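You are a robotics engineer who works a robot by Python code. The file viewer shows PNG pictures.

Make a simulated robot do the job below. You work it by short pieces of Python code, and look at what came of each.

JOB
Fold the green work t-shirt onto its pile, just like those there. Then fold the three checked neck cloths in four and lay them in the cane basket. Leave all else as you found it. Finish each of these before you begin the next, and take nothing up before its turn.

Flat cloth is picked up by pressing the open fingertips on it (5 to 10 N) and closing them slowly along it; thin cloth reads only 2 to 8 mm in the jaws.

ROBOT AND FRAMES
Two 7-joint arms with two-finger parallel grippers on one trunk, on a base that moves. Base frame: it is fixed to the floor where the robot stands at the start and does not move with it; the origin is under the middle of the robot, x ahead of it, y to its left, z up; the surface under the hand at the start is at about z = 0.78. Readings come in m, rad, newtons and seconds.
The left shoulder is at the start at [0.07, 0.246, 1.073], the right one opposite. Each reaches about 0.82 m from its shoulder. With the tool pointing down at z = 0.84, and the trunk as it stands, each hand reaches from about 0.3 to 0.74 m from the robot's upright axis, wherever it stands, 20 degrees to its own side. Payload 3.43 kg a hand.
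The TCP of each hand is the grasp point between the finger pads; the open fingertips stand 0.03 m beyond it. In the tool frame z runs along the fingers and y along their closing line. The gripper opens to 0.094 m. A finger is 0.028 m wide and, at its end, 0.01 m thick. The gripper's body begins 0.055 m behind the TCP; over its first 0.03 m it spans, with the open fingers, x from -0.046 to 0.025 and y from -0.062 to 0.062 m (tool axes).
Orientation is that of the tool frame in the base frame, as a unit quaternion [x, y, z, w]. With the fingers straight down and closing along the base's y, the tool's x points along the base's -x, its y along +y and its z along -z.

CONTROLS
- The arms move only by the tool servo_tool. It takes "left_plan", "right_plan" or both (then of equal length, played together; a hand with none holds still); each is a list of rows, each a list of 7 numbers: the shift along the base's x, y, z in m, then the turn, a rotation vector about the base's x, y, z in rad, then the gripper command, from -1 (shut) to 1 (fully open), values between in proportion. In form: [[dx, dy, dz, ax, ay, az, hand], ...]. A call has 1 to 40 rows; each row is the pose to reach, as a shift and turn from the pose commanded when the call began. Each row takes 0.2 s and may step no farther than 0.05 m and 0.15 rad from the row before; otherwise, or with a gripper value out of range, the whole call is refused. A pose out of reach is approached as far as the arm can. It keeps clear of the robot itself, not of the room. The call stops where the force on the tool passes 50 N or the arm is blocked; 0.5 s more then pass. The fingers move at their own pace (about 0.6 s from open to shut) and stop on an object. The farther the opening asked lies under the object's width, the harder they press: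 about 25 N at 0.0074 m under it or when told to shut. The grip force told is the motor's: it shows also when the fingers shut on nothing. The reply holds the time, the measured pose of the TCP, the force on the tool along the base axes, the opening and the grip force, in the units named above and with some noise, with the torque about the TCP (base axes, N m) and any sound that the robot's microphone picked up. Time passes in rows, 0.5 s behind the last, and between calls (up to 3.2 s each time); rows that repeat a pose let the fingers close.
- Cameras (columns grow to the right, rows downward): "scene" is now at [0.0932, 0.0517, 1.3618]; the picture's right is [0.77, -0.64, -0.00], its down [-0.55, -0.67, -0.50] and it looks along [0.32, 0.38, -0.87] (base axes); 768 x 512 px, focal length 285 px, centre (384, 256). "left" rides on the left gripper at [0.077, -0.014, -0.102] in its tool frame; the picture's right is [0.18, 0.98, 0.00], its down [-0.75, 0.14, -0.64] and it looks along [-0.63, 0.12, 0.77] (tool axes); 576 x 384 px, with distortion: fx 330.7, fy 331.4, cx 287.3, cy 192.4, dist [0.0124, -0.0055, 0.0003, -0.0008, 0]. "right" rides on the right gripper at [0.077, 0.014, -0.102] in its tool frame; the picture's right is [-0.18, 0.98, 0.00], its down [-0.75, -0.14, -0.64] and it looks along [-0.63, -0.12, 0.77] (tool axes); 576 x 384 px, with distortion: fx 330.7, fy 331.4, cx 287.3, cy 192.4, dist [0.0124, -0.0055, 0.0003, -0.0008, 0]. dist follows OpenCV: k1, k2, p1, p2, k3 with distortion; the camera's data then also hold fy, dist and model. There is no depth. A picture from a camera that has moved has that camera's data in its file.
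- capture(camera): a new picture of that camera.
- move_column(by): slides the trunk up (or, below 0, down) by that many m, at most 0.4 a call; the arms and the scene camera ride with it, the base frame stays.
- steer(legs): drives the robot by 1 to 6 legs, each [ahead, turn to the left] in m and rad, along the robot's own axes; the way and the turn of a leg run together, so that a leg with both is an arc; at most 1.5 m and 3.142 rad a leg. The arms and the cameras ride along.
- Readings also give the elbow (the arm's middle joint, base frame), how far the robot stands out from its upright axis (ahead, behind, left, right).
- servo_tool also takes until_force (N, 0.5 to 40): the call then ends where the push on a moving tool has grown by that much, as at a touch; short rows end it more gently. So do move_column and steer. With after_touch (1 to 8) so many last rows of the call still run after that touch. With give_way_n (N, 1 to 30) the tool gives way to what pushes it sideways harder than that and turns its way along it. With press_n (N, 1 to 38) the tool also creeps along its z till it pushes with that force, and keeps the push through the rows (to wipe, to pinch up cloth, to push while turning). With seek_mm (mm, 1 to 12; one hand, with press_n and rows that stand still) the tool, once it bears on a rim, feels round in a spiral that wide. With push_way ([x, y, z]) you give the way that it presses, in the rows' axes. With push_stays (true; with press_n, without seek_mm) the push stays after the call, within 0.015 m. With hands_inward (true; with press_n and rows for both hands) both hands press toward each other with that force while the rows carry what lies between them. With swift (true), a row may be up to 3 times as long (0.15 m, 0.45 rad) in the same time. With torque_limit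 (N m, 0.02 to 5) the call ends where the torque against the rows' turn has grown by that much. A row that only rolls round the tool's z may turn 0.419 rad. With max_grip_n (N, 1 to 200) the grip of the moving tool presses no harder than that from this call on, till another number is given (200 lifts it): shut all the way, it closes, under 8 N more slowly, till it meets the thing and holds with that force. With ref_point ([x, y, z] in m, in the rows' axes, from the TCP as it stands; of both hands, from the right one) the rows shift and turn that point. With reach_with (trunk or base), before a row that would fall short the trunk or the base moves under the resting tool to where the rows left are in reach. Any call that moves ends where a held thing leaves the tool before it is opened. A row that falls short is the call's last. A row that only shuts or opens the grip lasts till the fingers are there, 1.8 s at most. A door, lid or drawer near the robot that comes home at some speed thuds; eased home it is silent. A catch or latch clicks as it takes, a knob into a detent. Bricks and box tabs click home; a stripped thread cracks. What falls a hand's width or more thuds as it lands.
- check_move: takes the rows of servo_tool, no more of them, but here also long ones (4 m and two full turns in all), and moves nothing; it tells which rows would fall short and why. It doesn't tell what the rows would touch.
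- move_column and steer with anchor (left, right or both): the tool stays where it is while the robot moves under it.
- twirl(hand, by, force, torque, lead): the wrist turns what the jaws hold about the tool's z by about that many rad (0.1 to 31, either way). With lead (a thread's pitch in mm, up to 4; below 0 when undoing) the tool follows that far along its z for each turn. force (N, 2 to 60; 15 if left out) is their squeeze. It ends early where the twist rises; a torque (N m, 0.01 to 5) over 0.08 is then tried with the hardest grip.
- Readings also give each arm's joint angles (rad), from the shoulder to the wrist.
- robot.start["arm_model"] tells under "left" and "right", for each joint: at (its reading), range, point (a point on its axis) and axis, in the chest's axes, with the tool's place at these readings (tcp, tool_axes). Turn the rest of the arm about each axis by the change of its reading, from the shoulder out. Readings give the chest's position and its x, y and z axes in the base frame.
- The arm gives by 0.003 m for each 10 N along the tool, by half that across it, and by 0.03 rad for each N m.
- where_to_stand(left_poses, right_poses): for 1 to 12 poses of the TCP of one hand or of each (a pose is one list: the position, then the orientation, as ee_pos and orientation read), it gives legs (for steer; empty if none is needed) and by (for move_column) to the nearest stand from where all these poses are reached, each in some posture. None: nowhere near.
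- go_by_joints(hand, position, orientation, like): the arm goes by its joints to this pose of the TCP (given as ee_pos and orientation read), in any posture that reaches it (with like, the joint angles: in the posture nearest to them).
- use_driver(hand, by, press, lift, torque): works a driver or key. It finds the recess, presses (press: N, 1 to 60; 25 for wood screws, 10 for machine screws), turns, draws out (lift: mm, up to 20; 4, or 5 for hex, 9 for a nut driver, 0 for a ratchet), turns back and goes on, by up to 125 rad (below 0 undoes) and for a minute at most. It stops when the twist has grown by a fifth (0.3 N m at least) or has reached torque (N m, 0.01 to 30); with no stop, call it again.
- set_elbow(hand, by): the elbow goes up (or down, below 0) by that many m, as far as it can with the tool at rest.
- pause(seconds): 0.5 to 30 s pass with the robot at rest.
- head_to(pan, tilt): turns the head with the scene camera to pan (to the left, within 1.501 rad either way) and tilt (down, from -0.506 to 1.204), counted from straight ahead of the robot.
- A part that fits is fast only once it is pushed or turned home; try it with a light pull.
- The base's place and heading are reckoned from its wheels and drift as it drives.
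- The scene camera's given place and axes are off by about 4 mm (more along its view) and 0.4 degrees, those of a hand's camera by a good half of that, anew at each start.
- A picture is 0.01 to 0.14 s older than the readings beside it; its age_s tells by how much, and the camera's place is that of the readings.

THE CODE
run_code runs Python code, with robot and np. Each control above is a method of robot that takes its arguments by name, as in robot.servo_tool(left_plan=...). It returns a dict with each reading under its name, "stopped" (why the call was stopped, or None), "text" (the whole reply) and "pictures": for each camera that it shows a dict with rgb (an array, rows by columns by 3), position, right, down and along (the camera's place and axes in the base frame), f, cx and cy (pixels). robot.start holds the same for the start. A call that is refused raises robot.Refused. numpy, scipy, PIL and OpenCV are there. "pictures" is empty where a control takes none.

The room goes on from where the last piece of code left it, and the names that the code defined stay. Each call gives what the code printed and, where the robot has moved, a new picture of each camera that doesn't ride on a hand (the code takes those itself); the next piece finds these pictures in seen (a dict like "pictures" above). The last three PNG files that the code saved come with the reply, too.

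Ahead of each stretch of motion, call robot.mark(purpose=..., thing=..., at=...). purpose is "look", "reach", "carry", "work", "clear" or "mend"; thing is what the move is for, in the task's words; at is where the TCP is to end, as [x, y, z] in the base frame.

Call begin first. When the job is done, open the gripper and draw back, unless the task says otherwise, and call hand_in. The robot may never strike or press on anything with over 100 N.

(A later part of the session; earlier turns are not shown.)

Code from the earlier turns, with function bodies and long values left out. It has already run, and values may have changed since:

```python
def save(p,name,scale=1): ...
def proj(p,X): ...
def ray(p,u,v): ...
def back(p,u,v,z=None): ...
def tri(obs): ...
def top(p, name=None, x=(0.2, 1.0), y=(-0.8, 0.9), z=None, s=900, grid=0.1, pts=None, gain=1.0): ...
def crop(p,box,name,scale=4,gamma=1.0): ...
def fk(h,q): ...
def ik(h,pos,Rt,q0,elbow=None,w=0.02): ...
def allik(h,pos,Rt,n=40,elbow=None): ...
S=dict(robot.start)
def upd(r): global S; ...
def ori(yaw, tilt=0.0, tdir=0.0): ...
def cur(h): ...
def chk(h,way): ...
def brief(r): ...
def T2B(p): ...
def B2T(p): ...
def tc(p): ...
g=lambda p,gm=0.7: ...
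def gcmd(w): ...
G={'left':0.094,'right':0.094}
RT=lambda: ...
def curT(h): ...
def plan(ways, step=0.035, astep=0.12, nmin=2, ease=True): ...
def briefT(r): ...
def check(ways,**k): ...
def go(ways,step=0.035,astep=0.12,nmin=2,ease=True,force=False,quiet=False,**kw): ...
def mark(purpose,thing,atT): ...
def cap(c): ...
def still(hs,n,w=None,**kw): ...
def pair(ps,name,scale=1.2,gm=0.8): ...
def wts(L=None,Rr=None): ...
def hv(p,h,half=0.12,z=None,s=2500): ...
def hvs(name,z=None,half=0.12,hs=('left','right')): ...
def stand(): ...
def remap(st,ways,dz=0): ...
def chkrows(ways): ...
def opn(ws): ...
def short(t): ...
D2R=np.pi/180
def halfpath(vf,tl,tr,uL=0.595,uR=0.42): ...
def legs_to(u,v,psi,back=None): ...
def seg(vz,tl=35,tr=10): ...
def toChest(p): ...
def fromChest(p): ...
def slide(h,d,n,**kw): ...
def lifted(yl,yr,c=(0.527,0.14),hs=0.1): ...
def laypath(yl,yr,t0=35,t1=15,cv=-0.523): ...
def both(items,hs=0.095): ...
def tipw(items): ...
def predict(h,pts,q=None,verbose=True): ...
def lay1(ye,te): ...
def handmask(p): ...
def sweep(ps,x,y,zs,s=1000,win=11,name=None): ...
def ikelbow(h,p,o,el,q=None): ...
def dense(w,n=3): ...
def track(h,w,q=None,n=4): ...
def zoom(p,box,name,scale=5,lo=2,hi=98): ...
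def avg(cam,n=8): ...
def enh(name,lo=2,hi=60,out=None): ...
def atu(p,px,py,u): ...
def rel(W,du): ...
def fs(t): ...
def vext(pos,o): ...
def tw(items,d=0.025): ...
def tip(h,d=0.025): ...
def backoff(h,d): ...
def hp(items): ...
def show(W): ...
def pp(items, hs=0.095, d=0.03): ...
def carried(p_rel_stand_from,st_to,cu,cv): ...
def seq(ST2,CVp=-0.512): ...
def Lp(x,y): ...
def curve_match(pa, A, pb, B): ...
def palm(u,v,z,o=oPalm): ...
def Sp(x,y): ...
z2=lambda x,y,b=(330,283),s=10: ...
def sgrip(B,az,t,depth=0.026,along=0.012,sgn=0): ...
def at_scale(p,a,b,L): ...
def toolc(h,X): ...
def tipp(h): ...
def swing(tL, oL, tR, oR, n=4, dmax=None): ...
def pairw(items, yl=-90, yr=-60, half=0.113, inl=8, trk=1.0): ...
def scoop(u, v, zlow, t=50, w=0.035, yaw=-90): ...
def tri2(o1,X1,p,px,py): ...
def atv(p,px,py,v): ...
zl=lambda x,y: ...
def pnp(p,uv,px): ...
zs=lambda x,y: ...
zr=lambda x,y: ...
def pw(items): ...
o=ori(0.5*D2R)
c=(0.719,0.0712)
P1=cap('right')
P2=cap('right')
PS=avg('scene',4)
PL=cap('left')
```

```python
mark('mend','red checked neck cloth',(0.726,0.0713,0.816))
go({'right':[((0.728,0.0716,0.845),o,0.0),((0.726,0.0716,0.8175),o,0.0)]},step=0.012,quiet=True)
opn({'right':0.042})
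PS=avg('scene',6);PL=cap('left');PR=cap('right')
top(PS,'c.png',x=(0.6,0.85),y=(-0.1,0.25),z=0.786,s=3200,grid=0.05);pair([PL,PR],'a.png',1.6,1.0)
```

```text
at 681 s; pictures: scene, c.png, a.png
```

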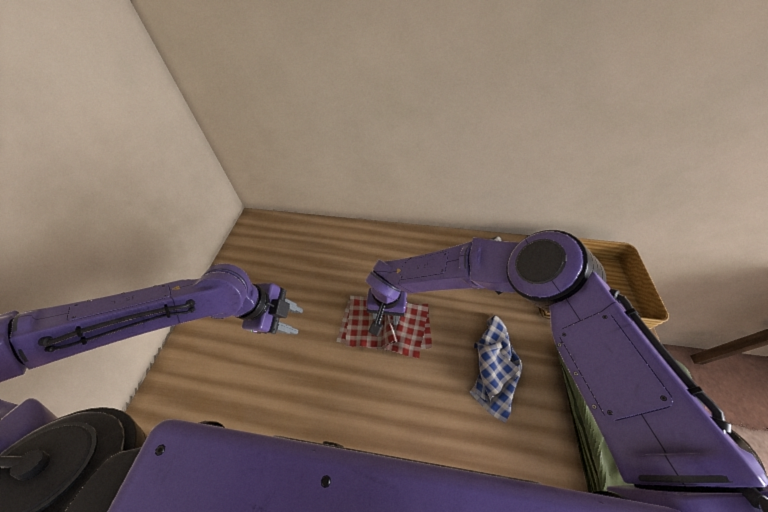

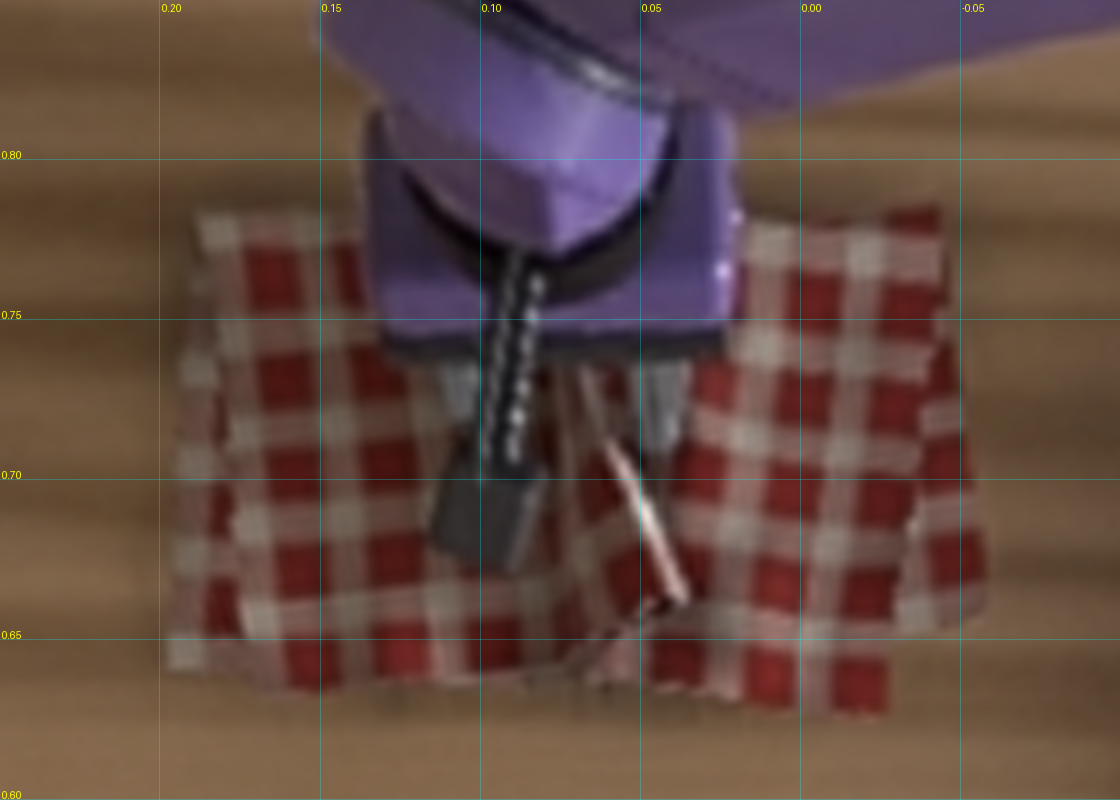

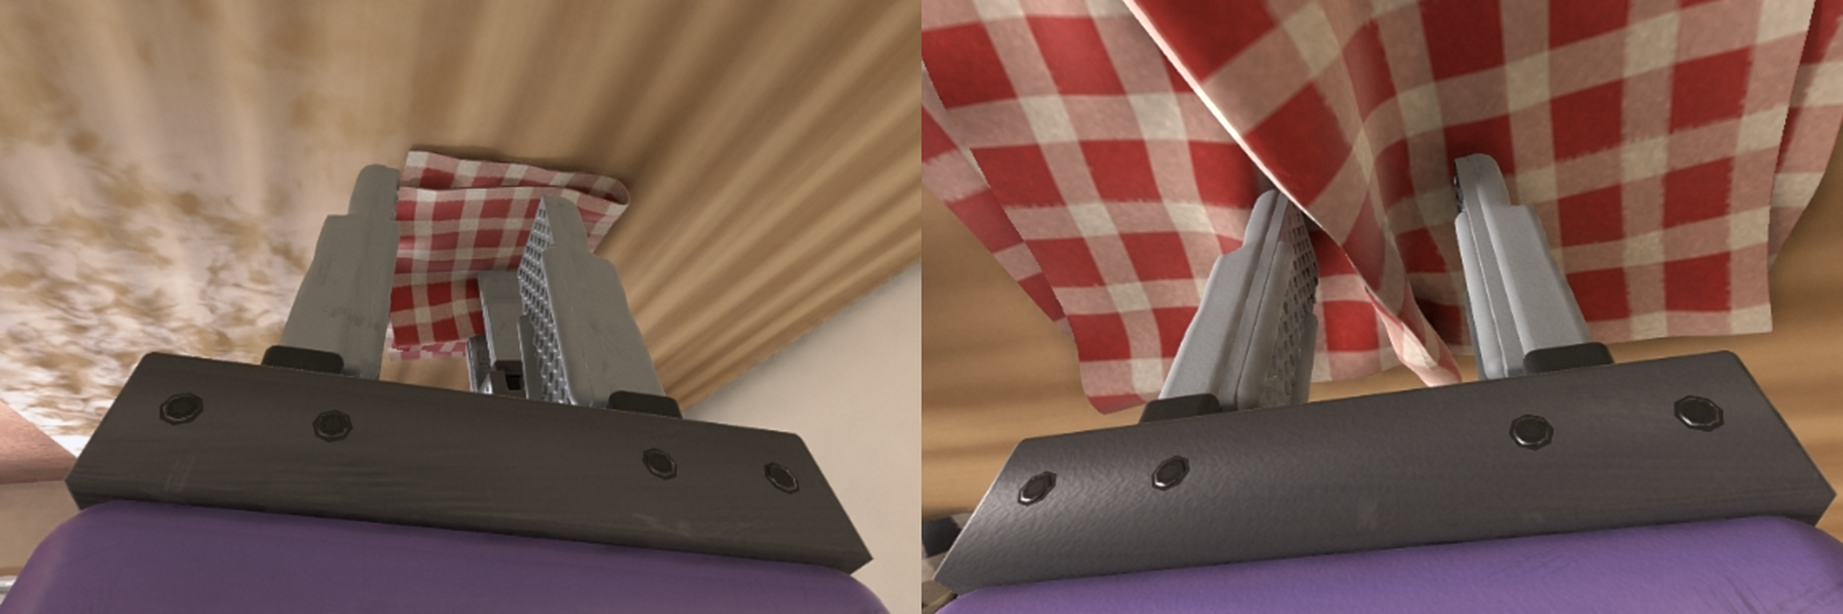

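```python
oL=ori(-90*D2R,10*D2R,-90*D2R);oR=ori(0)
WL=tw([((0.69,0.2,0.86),oL,0.014),((0.698,0.15,0.825),oL,0.014),((0.698,0.145,0.792),oL,0.014)],0.03)
WR=[((0.722,0.065,0.885),oR,0.03),((0.70,0.003,0.875),oR,0.014),((0.698,0.0,0.819),oR,0.014)]
print(check({'left':WL,'right':WR}));track('left',[curT('left')]+[(w[0],w[1]) for w in WL])
mark('mend','red checked neck cloth',(0.698,-0.042,0.813))
go({'left':WL,'right':WR},step=0.02,quiet=True)
still(['left','right'],3,press_n=4)
def slide2(dL,dR,n,**kw):
    pl={h+'_plan':[[float(x) for x in T2B(np.array(d,float))*(i+1)/n]+[0,0,0,gcmd(G[h])] for i in range(n)] for h,d in(('left',dL),('right',dR))}
    return briefT(robot.servo_tool(**pl,**kw))
slide2((0.002,0.037,0),(0.006,-0.040,0),7,press_n=4)
PS=avg('scene',6);PL=cap('left');PR=cap('right')
top(PS,'c.png',x=(0.6,0.85),y=(-0.15,0.28),z=0.786,s=2700,grid=0.05);pair([PL,PR],'a.png',1.6,1.0)
```

```text
9 rows: every row is in reach
[0.69 0.21 0.89] [ 1.25  1.03  1.39  2.02 -1.48 -1.28 -0.16] 0.0 el [0.52 0.5  1.19]
[0.7  0.16 0.85] [ 1.2   0.84  1.37  1.89 -1.56 -1.24 -0.08] 0.0 el [0.55 0.46 1.17]
[0.7  0.15 0.82] [ 1.14  0.78  1.36  1.81 -1.62 -1.17 -0.11] 0.0 el [0.56 0.45 1.15]
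t 685.7 stopped None
  left [0.698, 0.1491, 0.818] yaw -90 z [0.0, -0.17, -0.99] F [-0.1, -0.6, 0.2] w 0.0141 gf 0.0 q [1.14, 0.77, 1.34, 1.8, -1.64, -1.16, -0.1] el [0.56, 0.45, 1.15]
  right [0.6977, 0.0, 0.8134] yaw 0 z [-0.0, 0.0, -1.0] F [-0.2, 0.2, 0.3] w 0.0141 gf 0.0 q [1.67, -0.01, 0.66, 1.55, 1.57, 0.78, -1.96] el [0.63, -0.21, 1.26]
  base [0.277, 0.027] -0.021 chestz 1.2554 out [0.48, 0.27, 0.5, 0.31]
  > left joints allow a turn about the tool's z of: [2.793, -3.142]
  > right joints allow a turn about the tool's z of: [4.887, -1.047]
t 687.7 stopped None
  left [0.6991, 0.1831, 0.8133] yaw -90 z [0.0, -0.17, -0.98] F [0.0, -4.2, 6.2] w 0.0141 gf 0.0 q [1.14, 0.86, 1.32, 1.8, -1.62, -1.11, -0.2] el [0.55, 0.47, 1.16]
  right [0.7024, -0.0388, 0.8124] yaw 0 z [-0.0, 0.0, -1.0] F [-0.7, 3.1, 4.6] w 0.0137 gf 0.0 q [1.69, 0.08, 0.63, 1.6, 1.55, 0.74, -1.98] el [0.63, -0.23, 1.26]
  base [0.277, 0.027] -0.021 chestz 1.2554 out [0.48, 0.27, 0.52, 0.32]
  > left joints allow a turn about the tool's z of: [2.793, -3.142]
  > right joints allow a turn about the tool's z of: [5.061, -0.873]
at 688 s; pictures: scene, c.png, a.png
```

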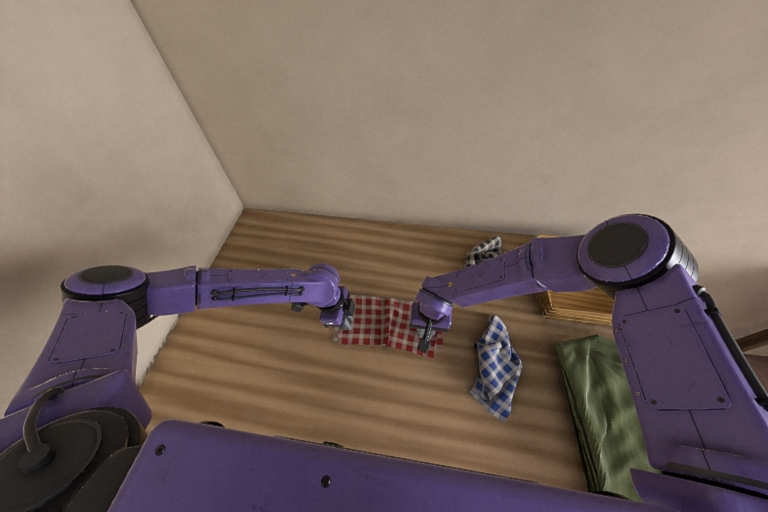

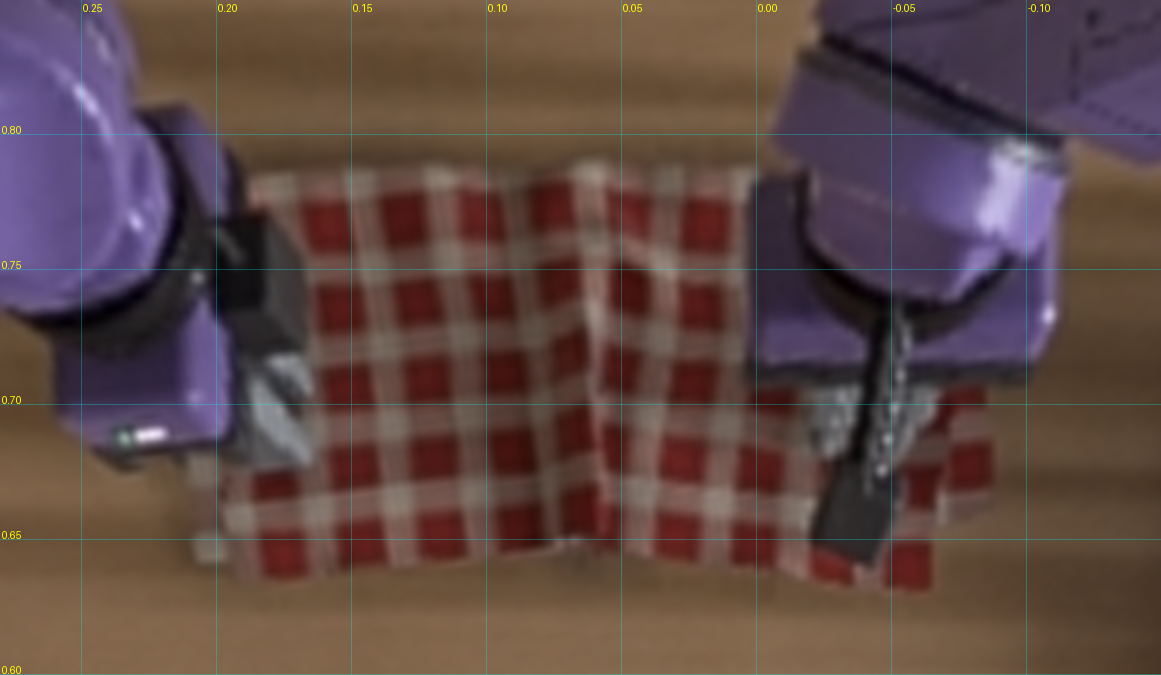

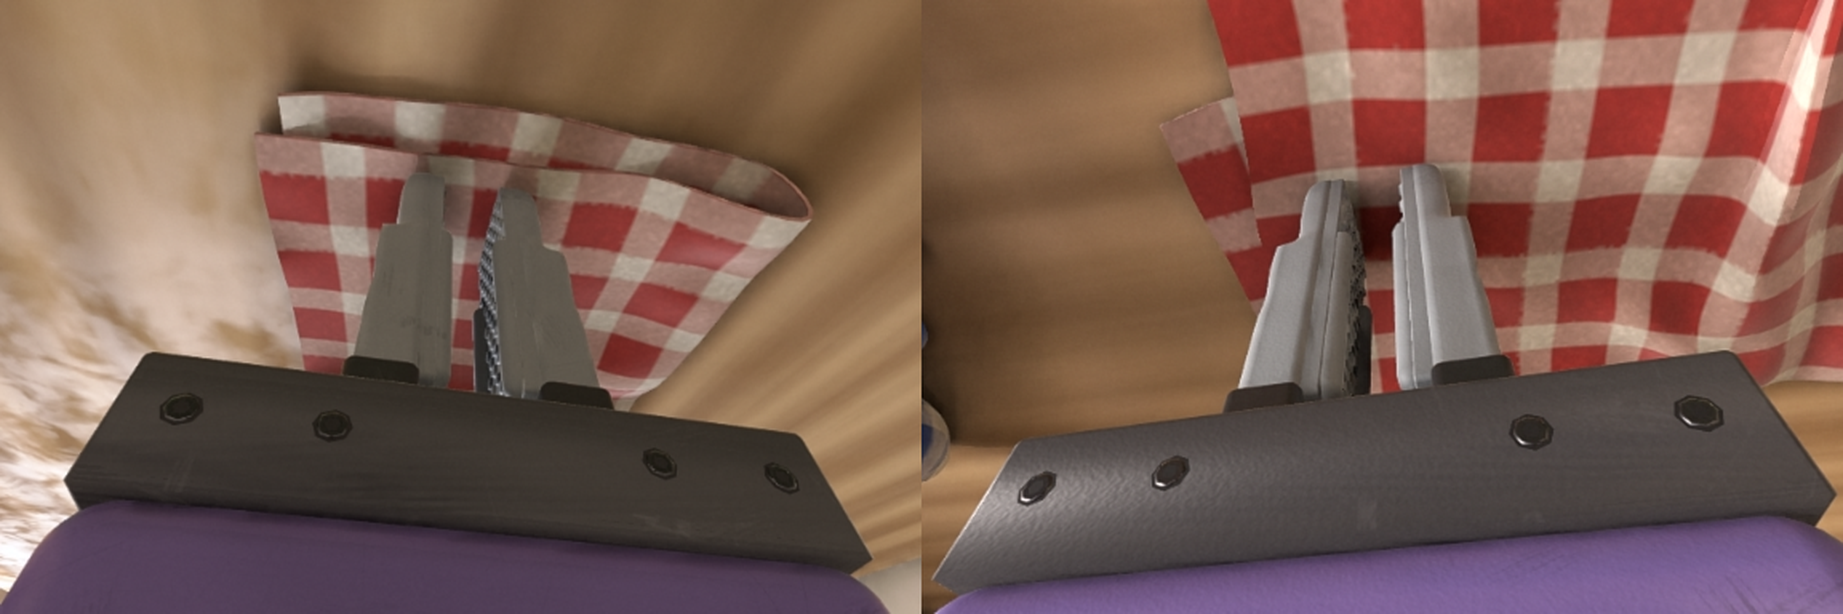

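```python
slide2((0.0,0.016,0),(0.003,-0.018,0),5,press_n=3)
PS=avg('scene',6);PL=cap('left');PR=cap('right')
top(PS,'c.png',x=(0.6,0.85),y=(-0.15,0.28),z=0.786,s=2700,grid=0.05);pair([PL,PR],'a.png',1.6,1.0)
```

```text
t 689.4 stopped None
  left [0.6988, 0.1983, 0.8135] yaw -90 z [0.0, -0.18, -0.98] F [0.2, -3.7, 5.8] w 0.0141 gf 0.0 q [1.15, 0.9, 1.31, 1.81, -1.61, -1.09, -0.25] el [0.54, 0.48, 1.16]
  right [0.7056, -0.0579, 0.8128] yaw 0 z [-0.0, 0.0, -1.0] F [-1.3, 3.3, 4.2] w 0.0137 gf 0.1 q [1.7, 0.13, 0.61, 1.63, 1.54, 0.73, -2.0] el [0.63, -0.25, 1.26]
  base [0.277, 0.027] -0.021 chestz 1.2554 out [0.49, 0.27, 0.53, 0.34]
  > left joints allow a turn about the tool's z of: [2.618, -3.142]
  > right joints allow a turn about the tool's z of: [5.061, -0.873]
at 689 s; pictures: scene, c.png, a.png
```

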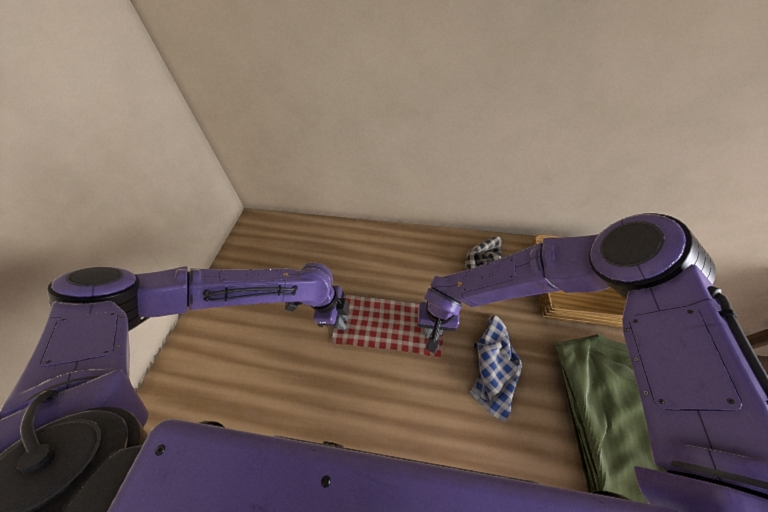

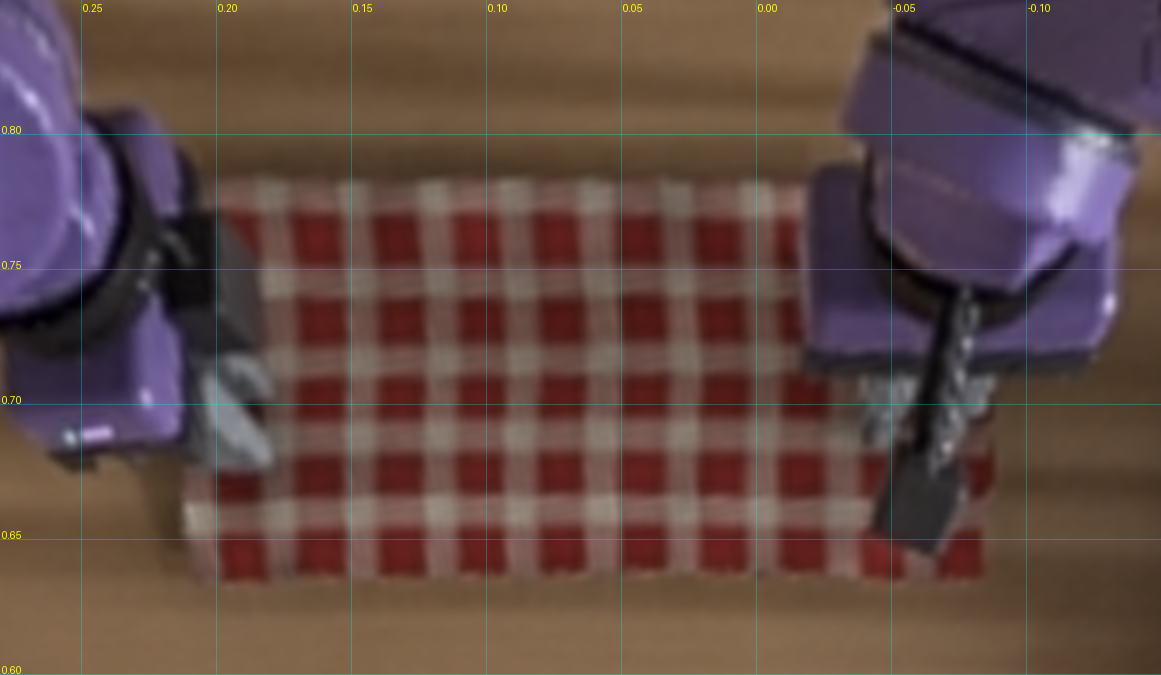

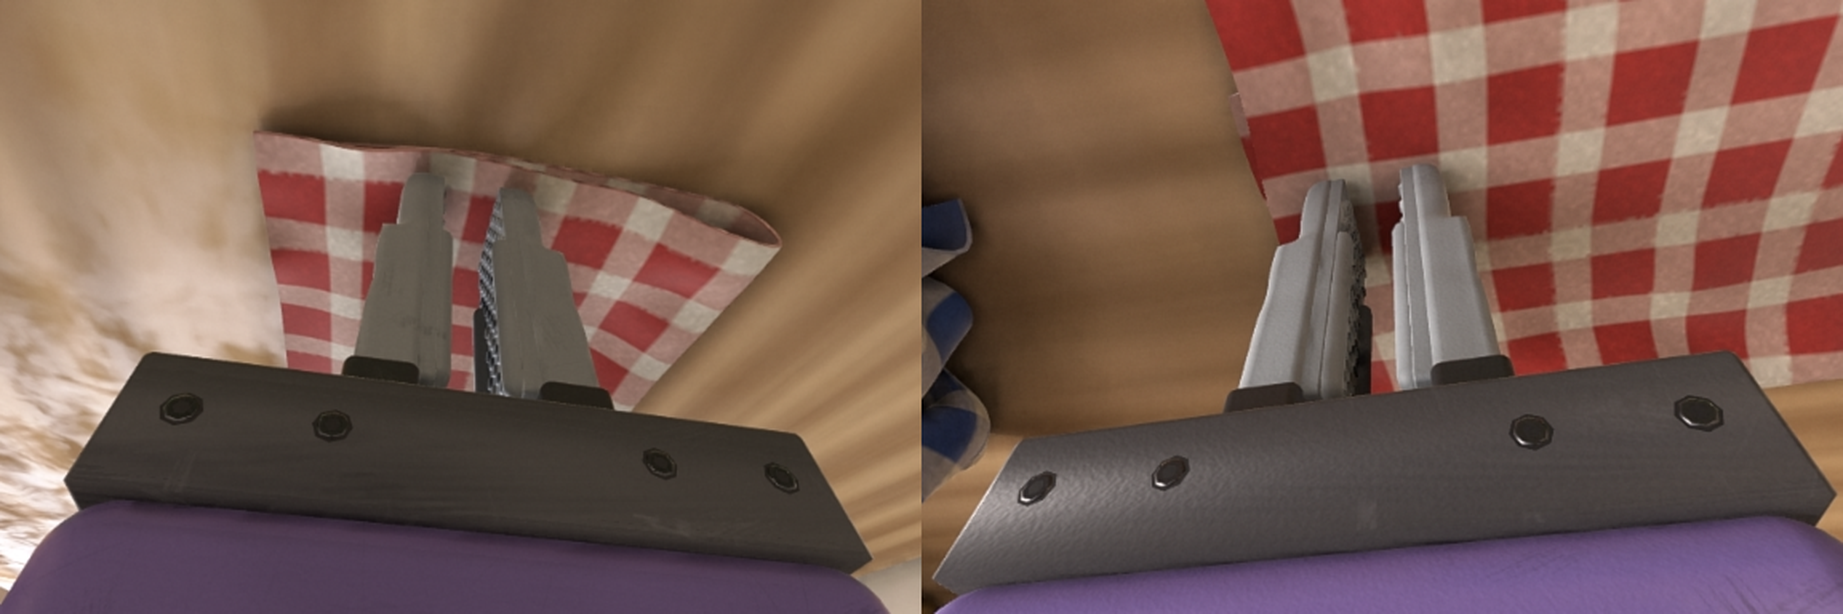

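```python
o=ori(0.5*D2R);c=(0.719,0.0665)
mark('reach','red checked neck cloth',(c[0],c[1],0.813))
pL=curT('left')[0];pR=curT('right')[0]
go({'left':[(pL+[0,0,0.03],oL,0.014),((0.68,0.27,0.90),oL,0.03),((0.68,0.28,0.93),ori(-90*D2R,18*D2R,-90*D2R),0.04)],
    'right':[(pR+[0,0,0.03],o,0.02),((0.716,0.055,0.855),o,0.092),((c[0],c[1],0.819),o,0.092)]},step=0.022,quiet=True)
still(['right'],4,press_n=8)
PS=avg('scene',3);top(PS,'c.png',x=(0.6,0.85),y=(-0.15,0.28),z=0.786,s=2700,grid=0.05)
still(['right'],11,w=0.0,press_n=8,max_grip_n=14)
P2=cap('right');PL=cap('left');PS=avg('scene',4);pair([PL,P2],'a.png',1.6,1.0);top(PS,'b.png',x=(0.6,0.85),y=(-0.15,0.28),z=0.786,s=2700,grid=0.05)
```

```text
t 693.5 stopped None
  left [0.6797, 0.2831, 0.9282] yaw -90 z [-0.0, -0.3, -0.95] F [0.5, -0.3, 0.0] w 0.0411 gf 0.0 q [1.34, 1.35, 1.37, 2.09, -1.26, -1.2, -0.55] el [0.45, 0.55, 1.22]
  right [0.7195, 0.0668, 0.812] yaw 0 z [0.0, -0.0, -1.0] F [-0.3, 0.6, 10.3] w 0.0895 gf 0.1 q [1.56, -0.16, 0.75, 1.27, 1.62, 0.93, -2.09] el [0.63, -0.16, 1.22]
  base [0.277, 0.027] -0.021 chestz 1.2554 out [0.5, 0.27, 0.59, 0.31]
  > right joints allow a turn about the tool's z of: [5.061, -0.873]
t 700.0 stopped None
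  left [0.68, 0.283, 0.9281] yaw -90 z [-0.0, -0.3, -0.95] F [0.3, -0.4, 0.1] w 0.0411 gf 0.1 q [1.34, 1.35, 1.37, 2.09, -1.26, -1.2, -0.55] el [0.44, 0.55, 1.22]
  right [0.7198, 0.0662, 0.8121] yaw 0 z [0.01, -0.0, -1.0] F [-0.7, -0.8, 9.7] w 0.0067 gf 14.8 q [1.56, -0.16, 0.75, 1.27, 1.61, 0.93, -2.09] el [0.63, -0.16, 1.23]
  base [0.277, 0.027] -0.021 chestz 1.2552 out [0.5, 0.27, 0.59, 0.31]
  > right joints allow a turn about the tool's z of: [5.061, -0.873]
at 700 s; pictures: scene, c.png, a.png, b.png
```

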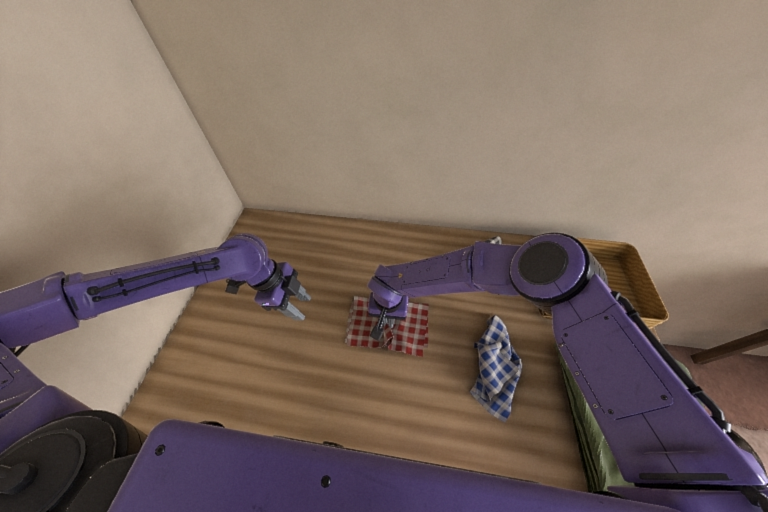

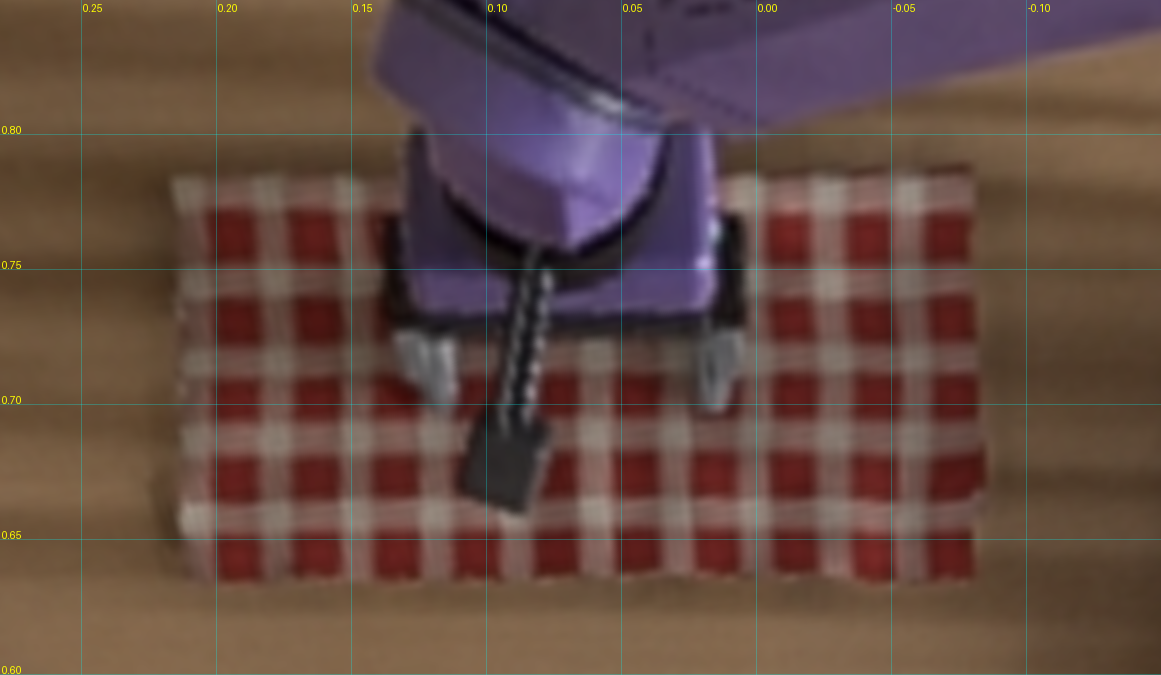

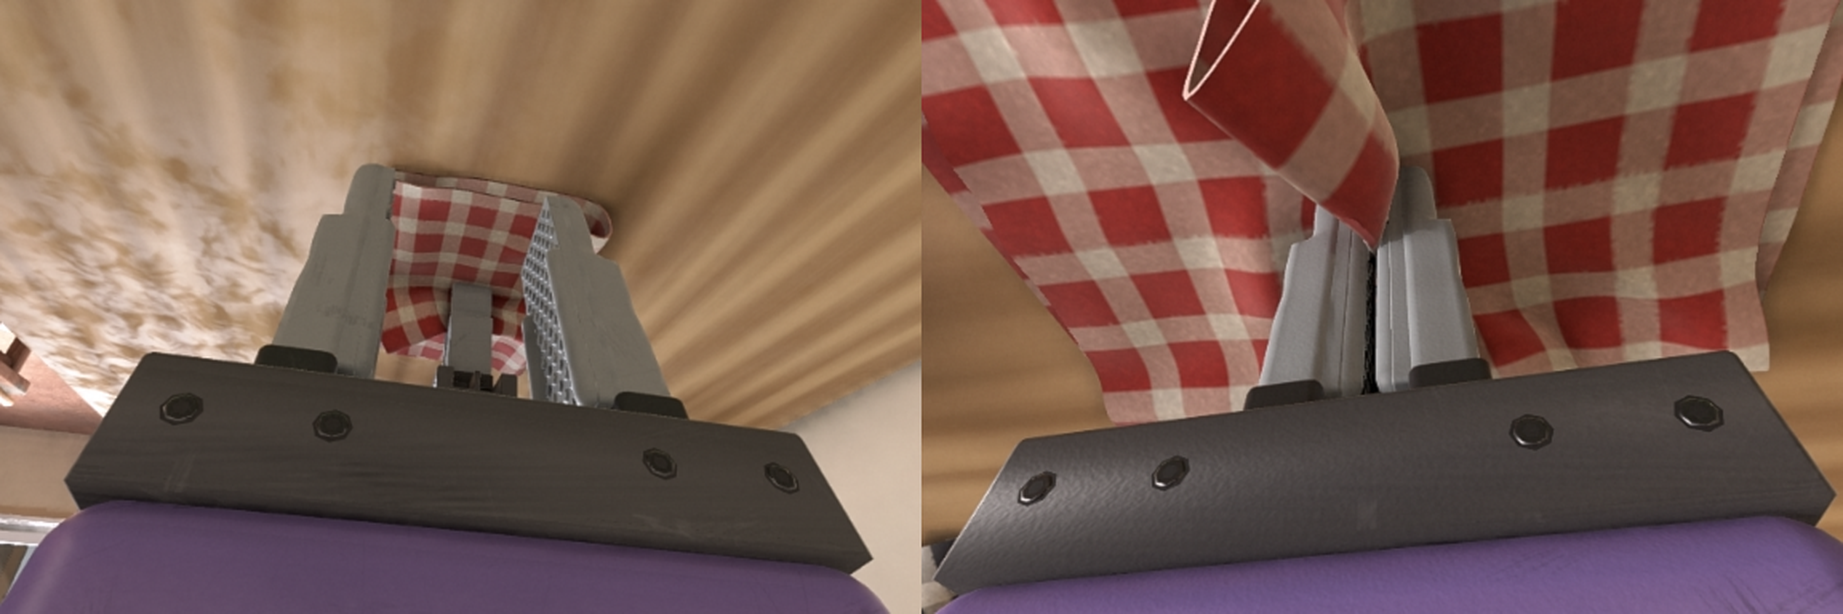

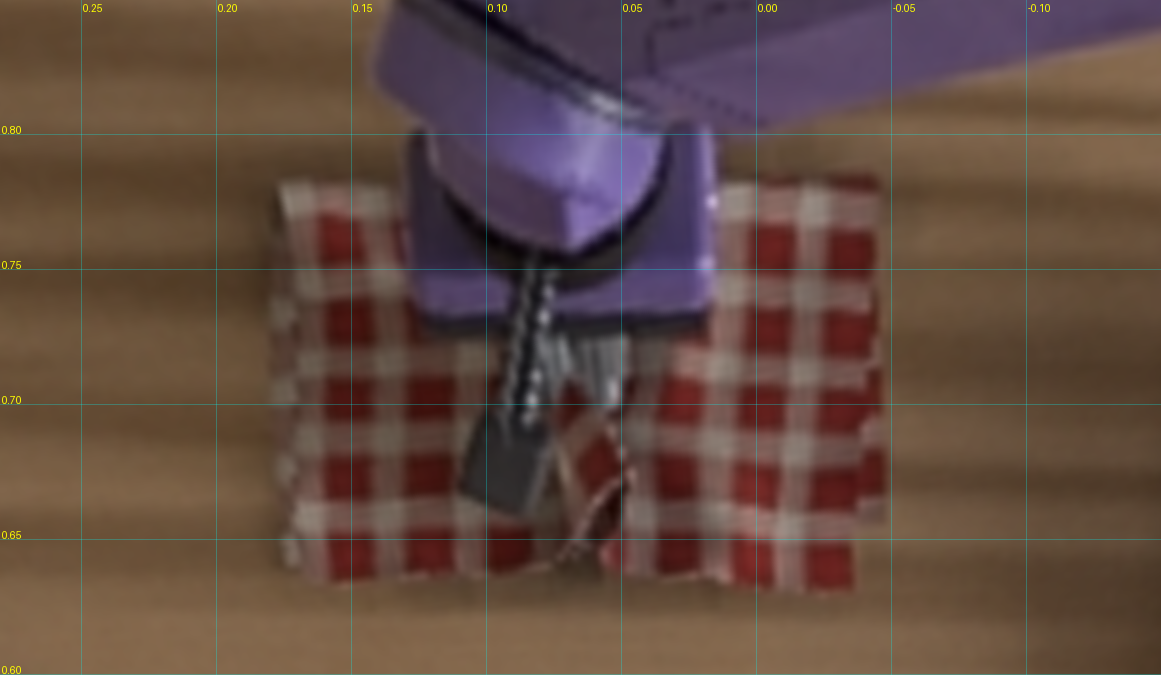

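```python
mark('work','red checked neck cloth',(0.7198,0.0662,0.99))
go({'right':[((0.7198,0.0662,0.86),o,0.0)]},step=0.012,quiet=True);print(S['right_grip_width'],S['right_grasp_force'])
PS=avg('scene',4);PL=cap('left')
zoom(PS,(330,280,440,365),'a.png',10,0.5,99.9);crop(PL,(150,40,450,260),'b.png',3.5)
```

```text
0.0067 13.4
at 702 s; pictures: scene, a.png, b.png
```

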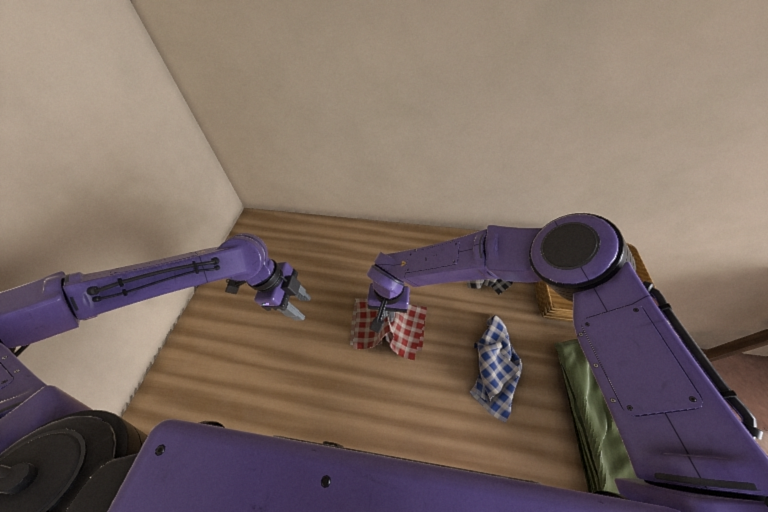

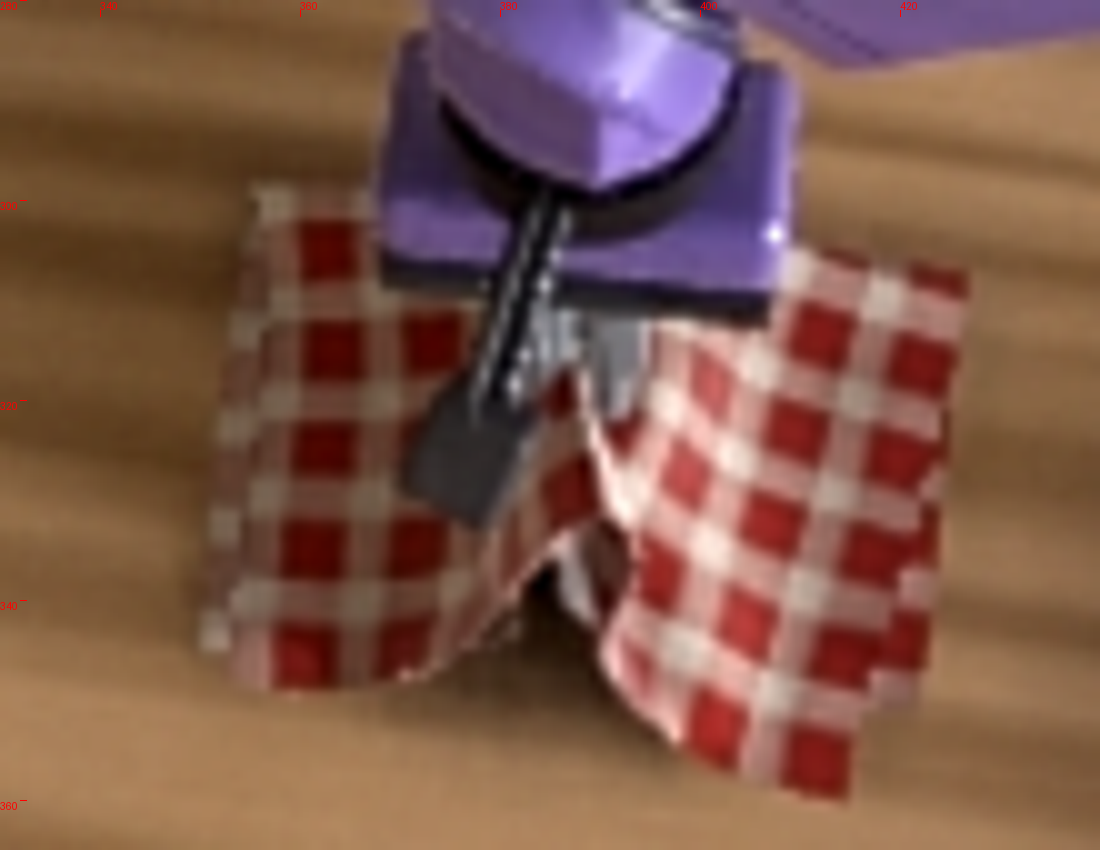

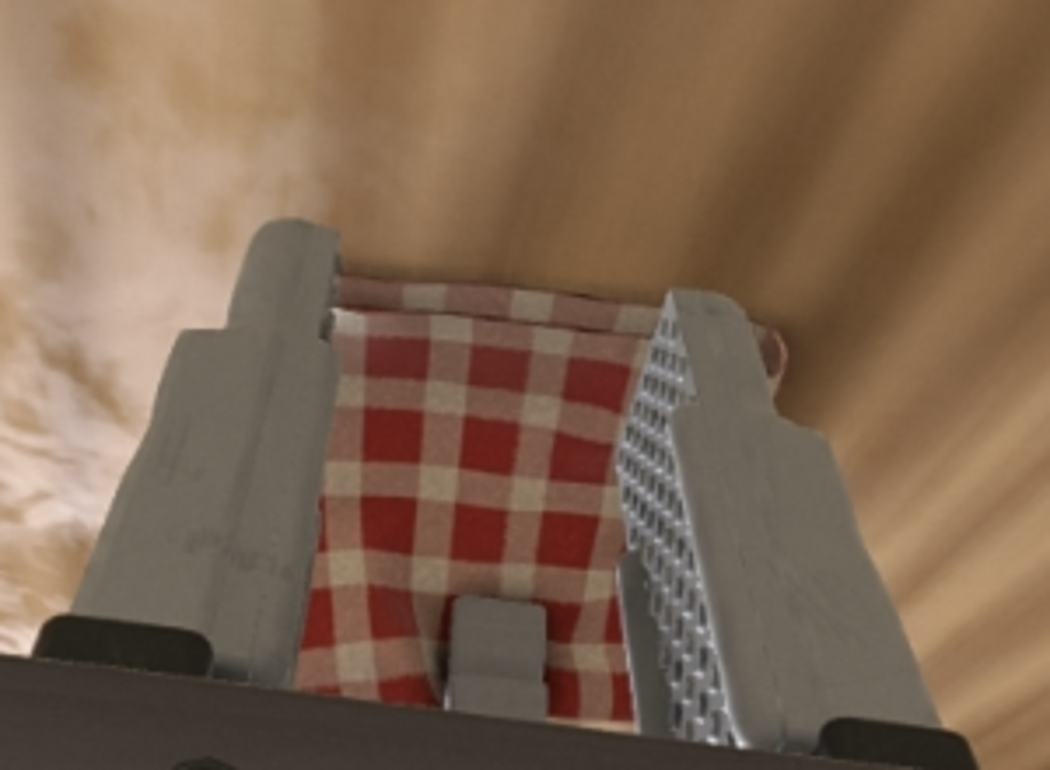

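```python
import inspect
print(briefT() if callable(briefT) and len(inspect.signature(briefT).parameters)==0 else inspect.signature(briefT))
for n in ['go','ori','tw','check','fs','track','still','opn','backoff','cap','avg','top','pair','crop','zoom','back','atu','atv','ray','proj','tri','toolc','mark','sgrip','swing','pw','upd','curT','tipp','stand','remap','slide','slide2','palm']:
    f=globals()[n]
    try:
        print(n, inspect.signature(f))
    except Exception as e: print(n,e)
```

```text
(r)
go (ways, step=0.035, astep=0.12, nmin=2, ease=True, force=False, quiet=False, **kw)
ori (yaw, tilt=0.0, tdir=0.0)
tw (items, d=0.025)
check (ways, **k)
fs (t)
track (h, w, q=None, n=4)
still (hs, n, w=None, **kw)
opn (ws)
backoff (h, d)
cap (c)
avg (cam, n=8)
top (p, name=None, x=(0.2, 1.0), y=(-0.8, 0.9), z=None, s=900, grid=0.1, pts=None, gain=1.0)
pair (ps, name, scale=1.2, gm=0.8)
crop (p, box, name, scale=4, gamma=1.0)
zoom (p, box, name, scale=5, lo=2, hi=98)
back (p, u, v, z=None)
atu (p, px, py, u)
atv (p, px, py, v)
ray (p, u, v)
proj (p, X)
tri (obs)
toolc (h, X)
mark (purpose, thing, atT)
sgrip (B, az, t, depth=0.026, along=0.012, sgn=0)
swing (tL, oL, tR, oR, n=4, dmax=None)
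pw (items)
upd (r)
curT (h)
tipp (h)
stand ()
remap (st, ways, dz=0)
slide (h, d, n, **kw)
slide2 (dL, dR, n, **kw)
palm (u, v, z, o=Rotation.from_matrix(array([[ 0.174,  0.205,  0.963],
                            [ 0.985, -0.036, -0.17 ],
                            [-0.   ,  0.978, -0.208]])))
at 702 s; pictures: none, as the robot has not moved
```

```python
print(curT('right'), tipp('right')); print(curT('left'), stand())
p=avg('scene',4)
pr=cap('right')
print(type(p), p.keys())
from PIL import Image
Image.fromarray(np.clip(p['rgb'],0,255).astype(np.uint8)).resize((1536,1024),Image.LANCZOS).save('s.png')
Image.fromarray(np.clip(pr['rgb'],0,255).astype(np.uint8)).resize((1152,768),Image.LANCZOS).save('r.png')
print(S.keys() if isinstance(S,dict) else S, G)
```

```text
(array([0.72 , 0.066, 0.857]), Rotation.from_matrix(array([[-1.   , -0.011, -0.002],
                            [-0.011,  1.   ,  0.   ],
                            [ 0.002,  0.   , -1.   ]]))) [0.72  0.066 0.827]
(array([0.681, 0.283, 0.928]), Rotation.from_matrix(array([[ 0.002,  1.   , -0.003],
                            [ 0.953, -0.003, -0.303],
                            [-0.303, -0.003, -0.953]]))) [ 0.277  0.027 -0.021]
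<class 'dict'> dict_keys(['position', 'right', 'down', 'along', 'f', 'cx', 'cy', 'age_s', 'rgb'])
dict_keys(['stopped', 'text', 't', 'left_ee_pos', 'left_orientation', 'left_wrist_force', 'left_wrist_torque', 'left_grip_width', 'left_grasp_force', 'left_joint angles', 'left_elbow', 'right_ee_pos', 'right_orientation', 'right_wrist_force', 'right_wrist_torque', 'right_grip_width', 'right_grasp_force', 'right_joint angles', 'right_elbow', "right joints allow a turn about the tool's z of", 'trunk travel left (down, up)', 'robot x, y, heading', 'stands out', 'chest position', 'chest axes', 'head pan, tilt', 'pictures']) {'left': np.float64(0.04), 'right': np.float64(0.0)}
at 702 s; pictures: s.png, r.png
```

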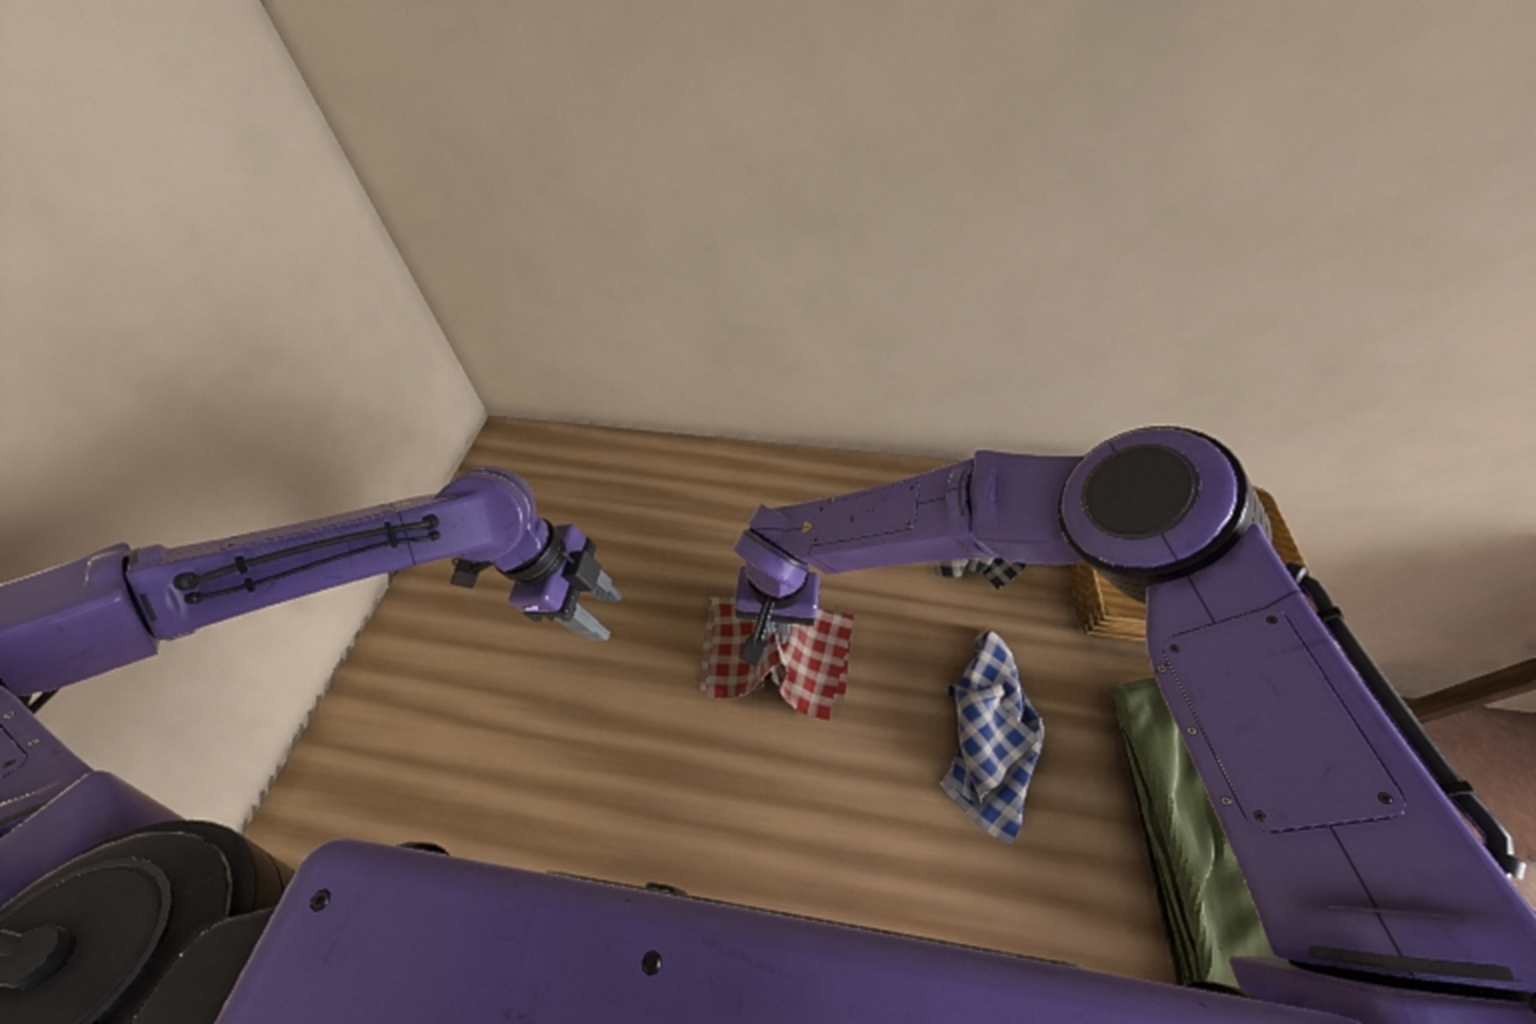

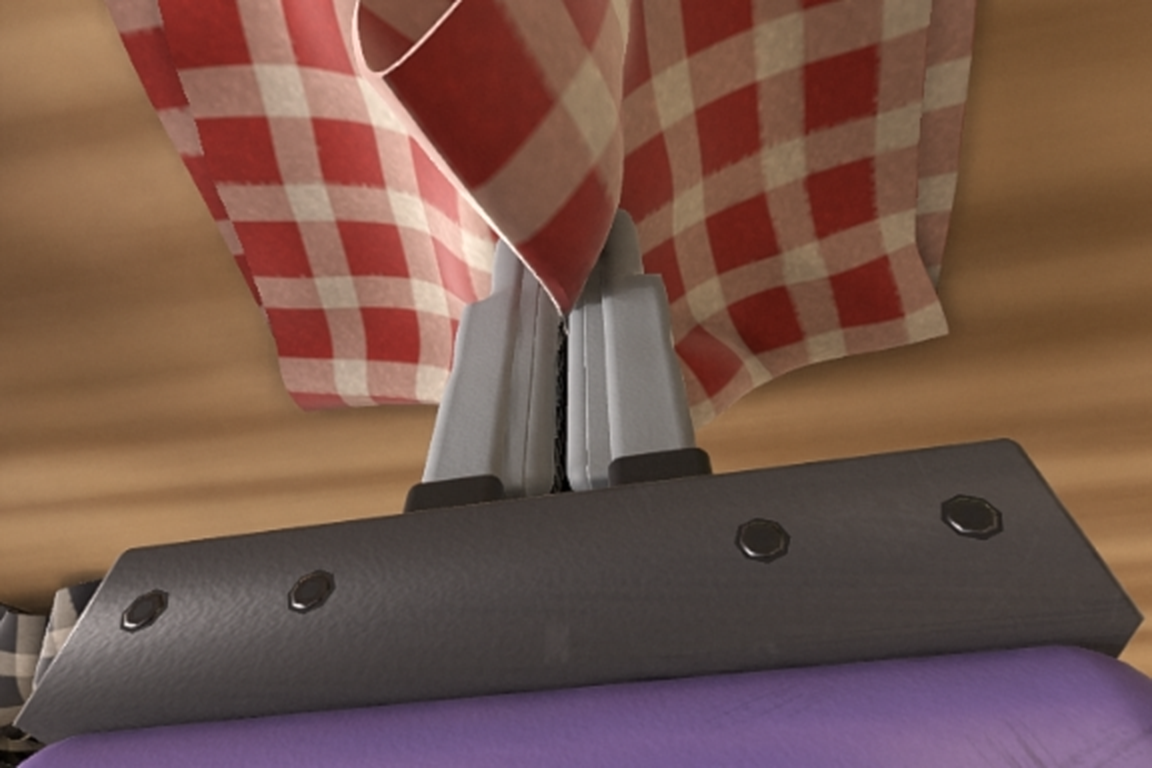

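```python
mark('work','red neck cloth',(0.72,0.066,1.0))
r=go({'right':[(np.array([0.72,0.066,1.0]),None,None)]},step=0.014)
p=avg('scene',4); pr=cap('right'); pl=cap('left')
c=proj(p,np.array([0.72,0.066,0.9])); print(c)
crop(p,(int(c[0])-90,int(c[1])-70,int(c[0])+90,int(c[1])+70),'s.png',6)
pair([pl,pr],'h.png')
```

```text
t 704.6 stopped None
  left [0.6806, 0.2831, 0.9277] yaw -90 z [-0.0, -0.3, -0.95] F [-0.2, -0.5, 0.4] w 0.0411 gf 0.1 q [1.34, 1.35, 1.37, 2.09, -1.26, -1.2, -0.55] el [0.45, 0.55, 1.22]
  right [0.7197, 0.0668, 0.9996] yaw 1 z [-0.0, 0.0, -1.0] F [0.1, 0.2, -0.3] w 0.0067 gf 13.2 q [1.99, 0.01, 0.96, 1.6, 1.73, 1.18, -2.19] el [0.61, -0.2, 1.35]
  base [0.277, 0.027] -0.021 chestz 1.2556 out [0.5, 0.27, 0.59, 0.31]
  > right joints allow a turn about the tool's z of: [4.887, -0.698]
(array(388.841), array(302.098))
at 705 s; pictures: scene, s.png, h.png
```

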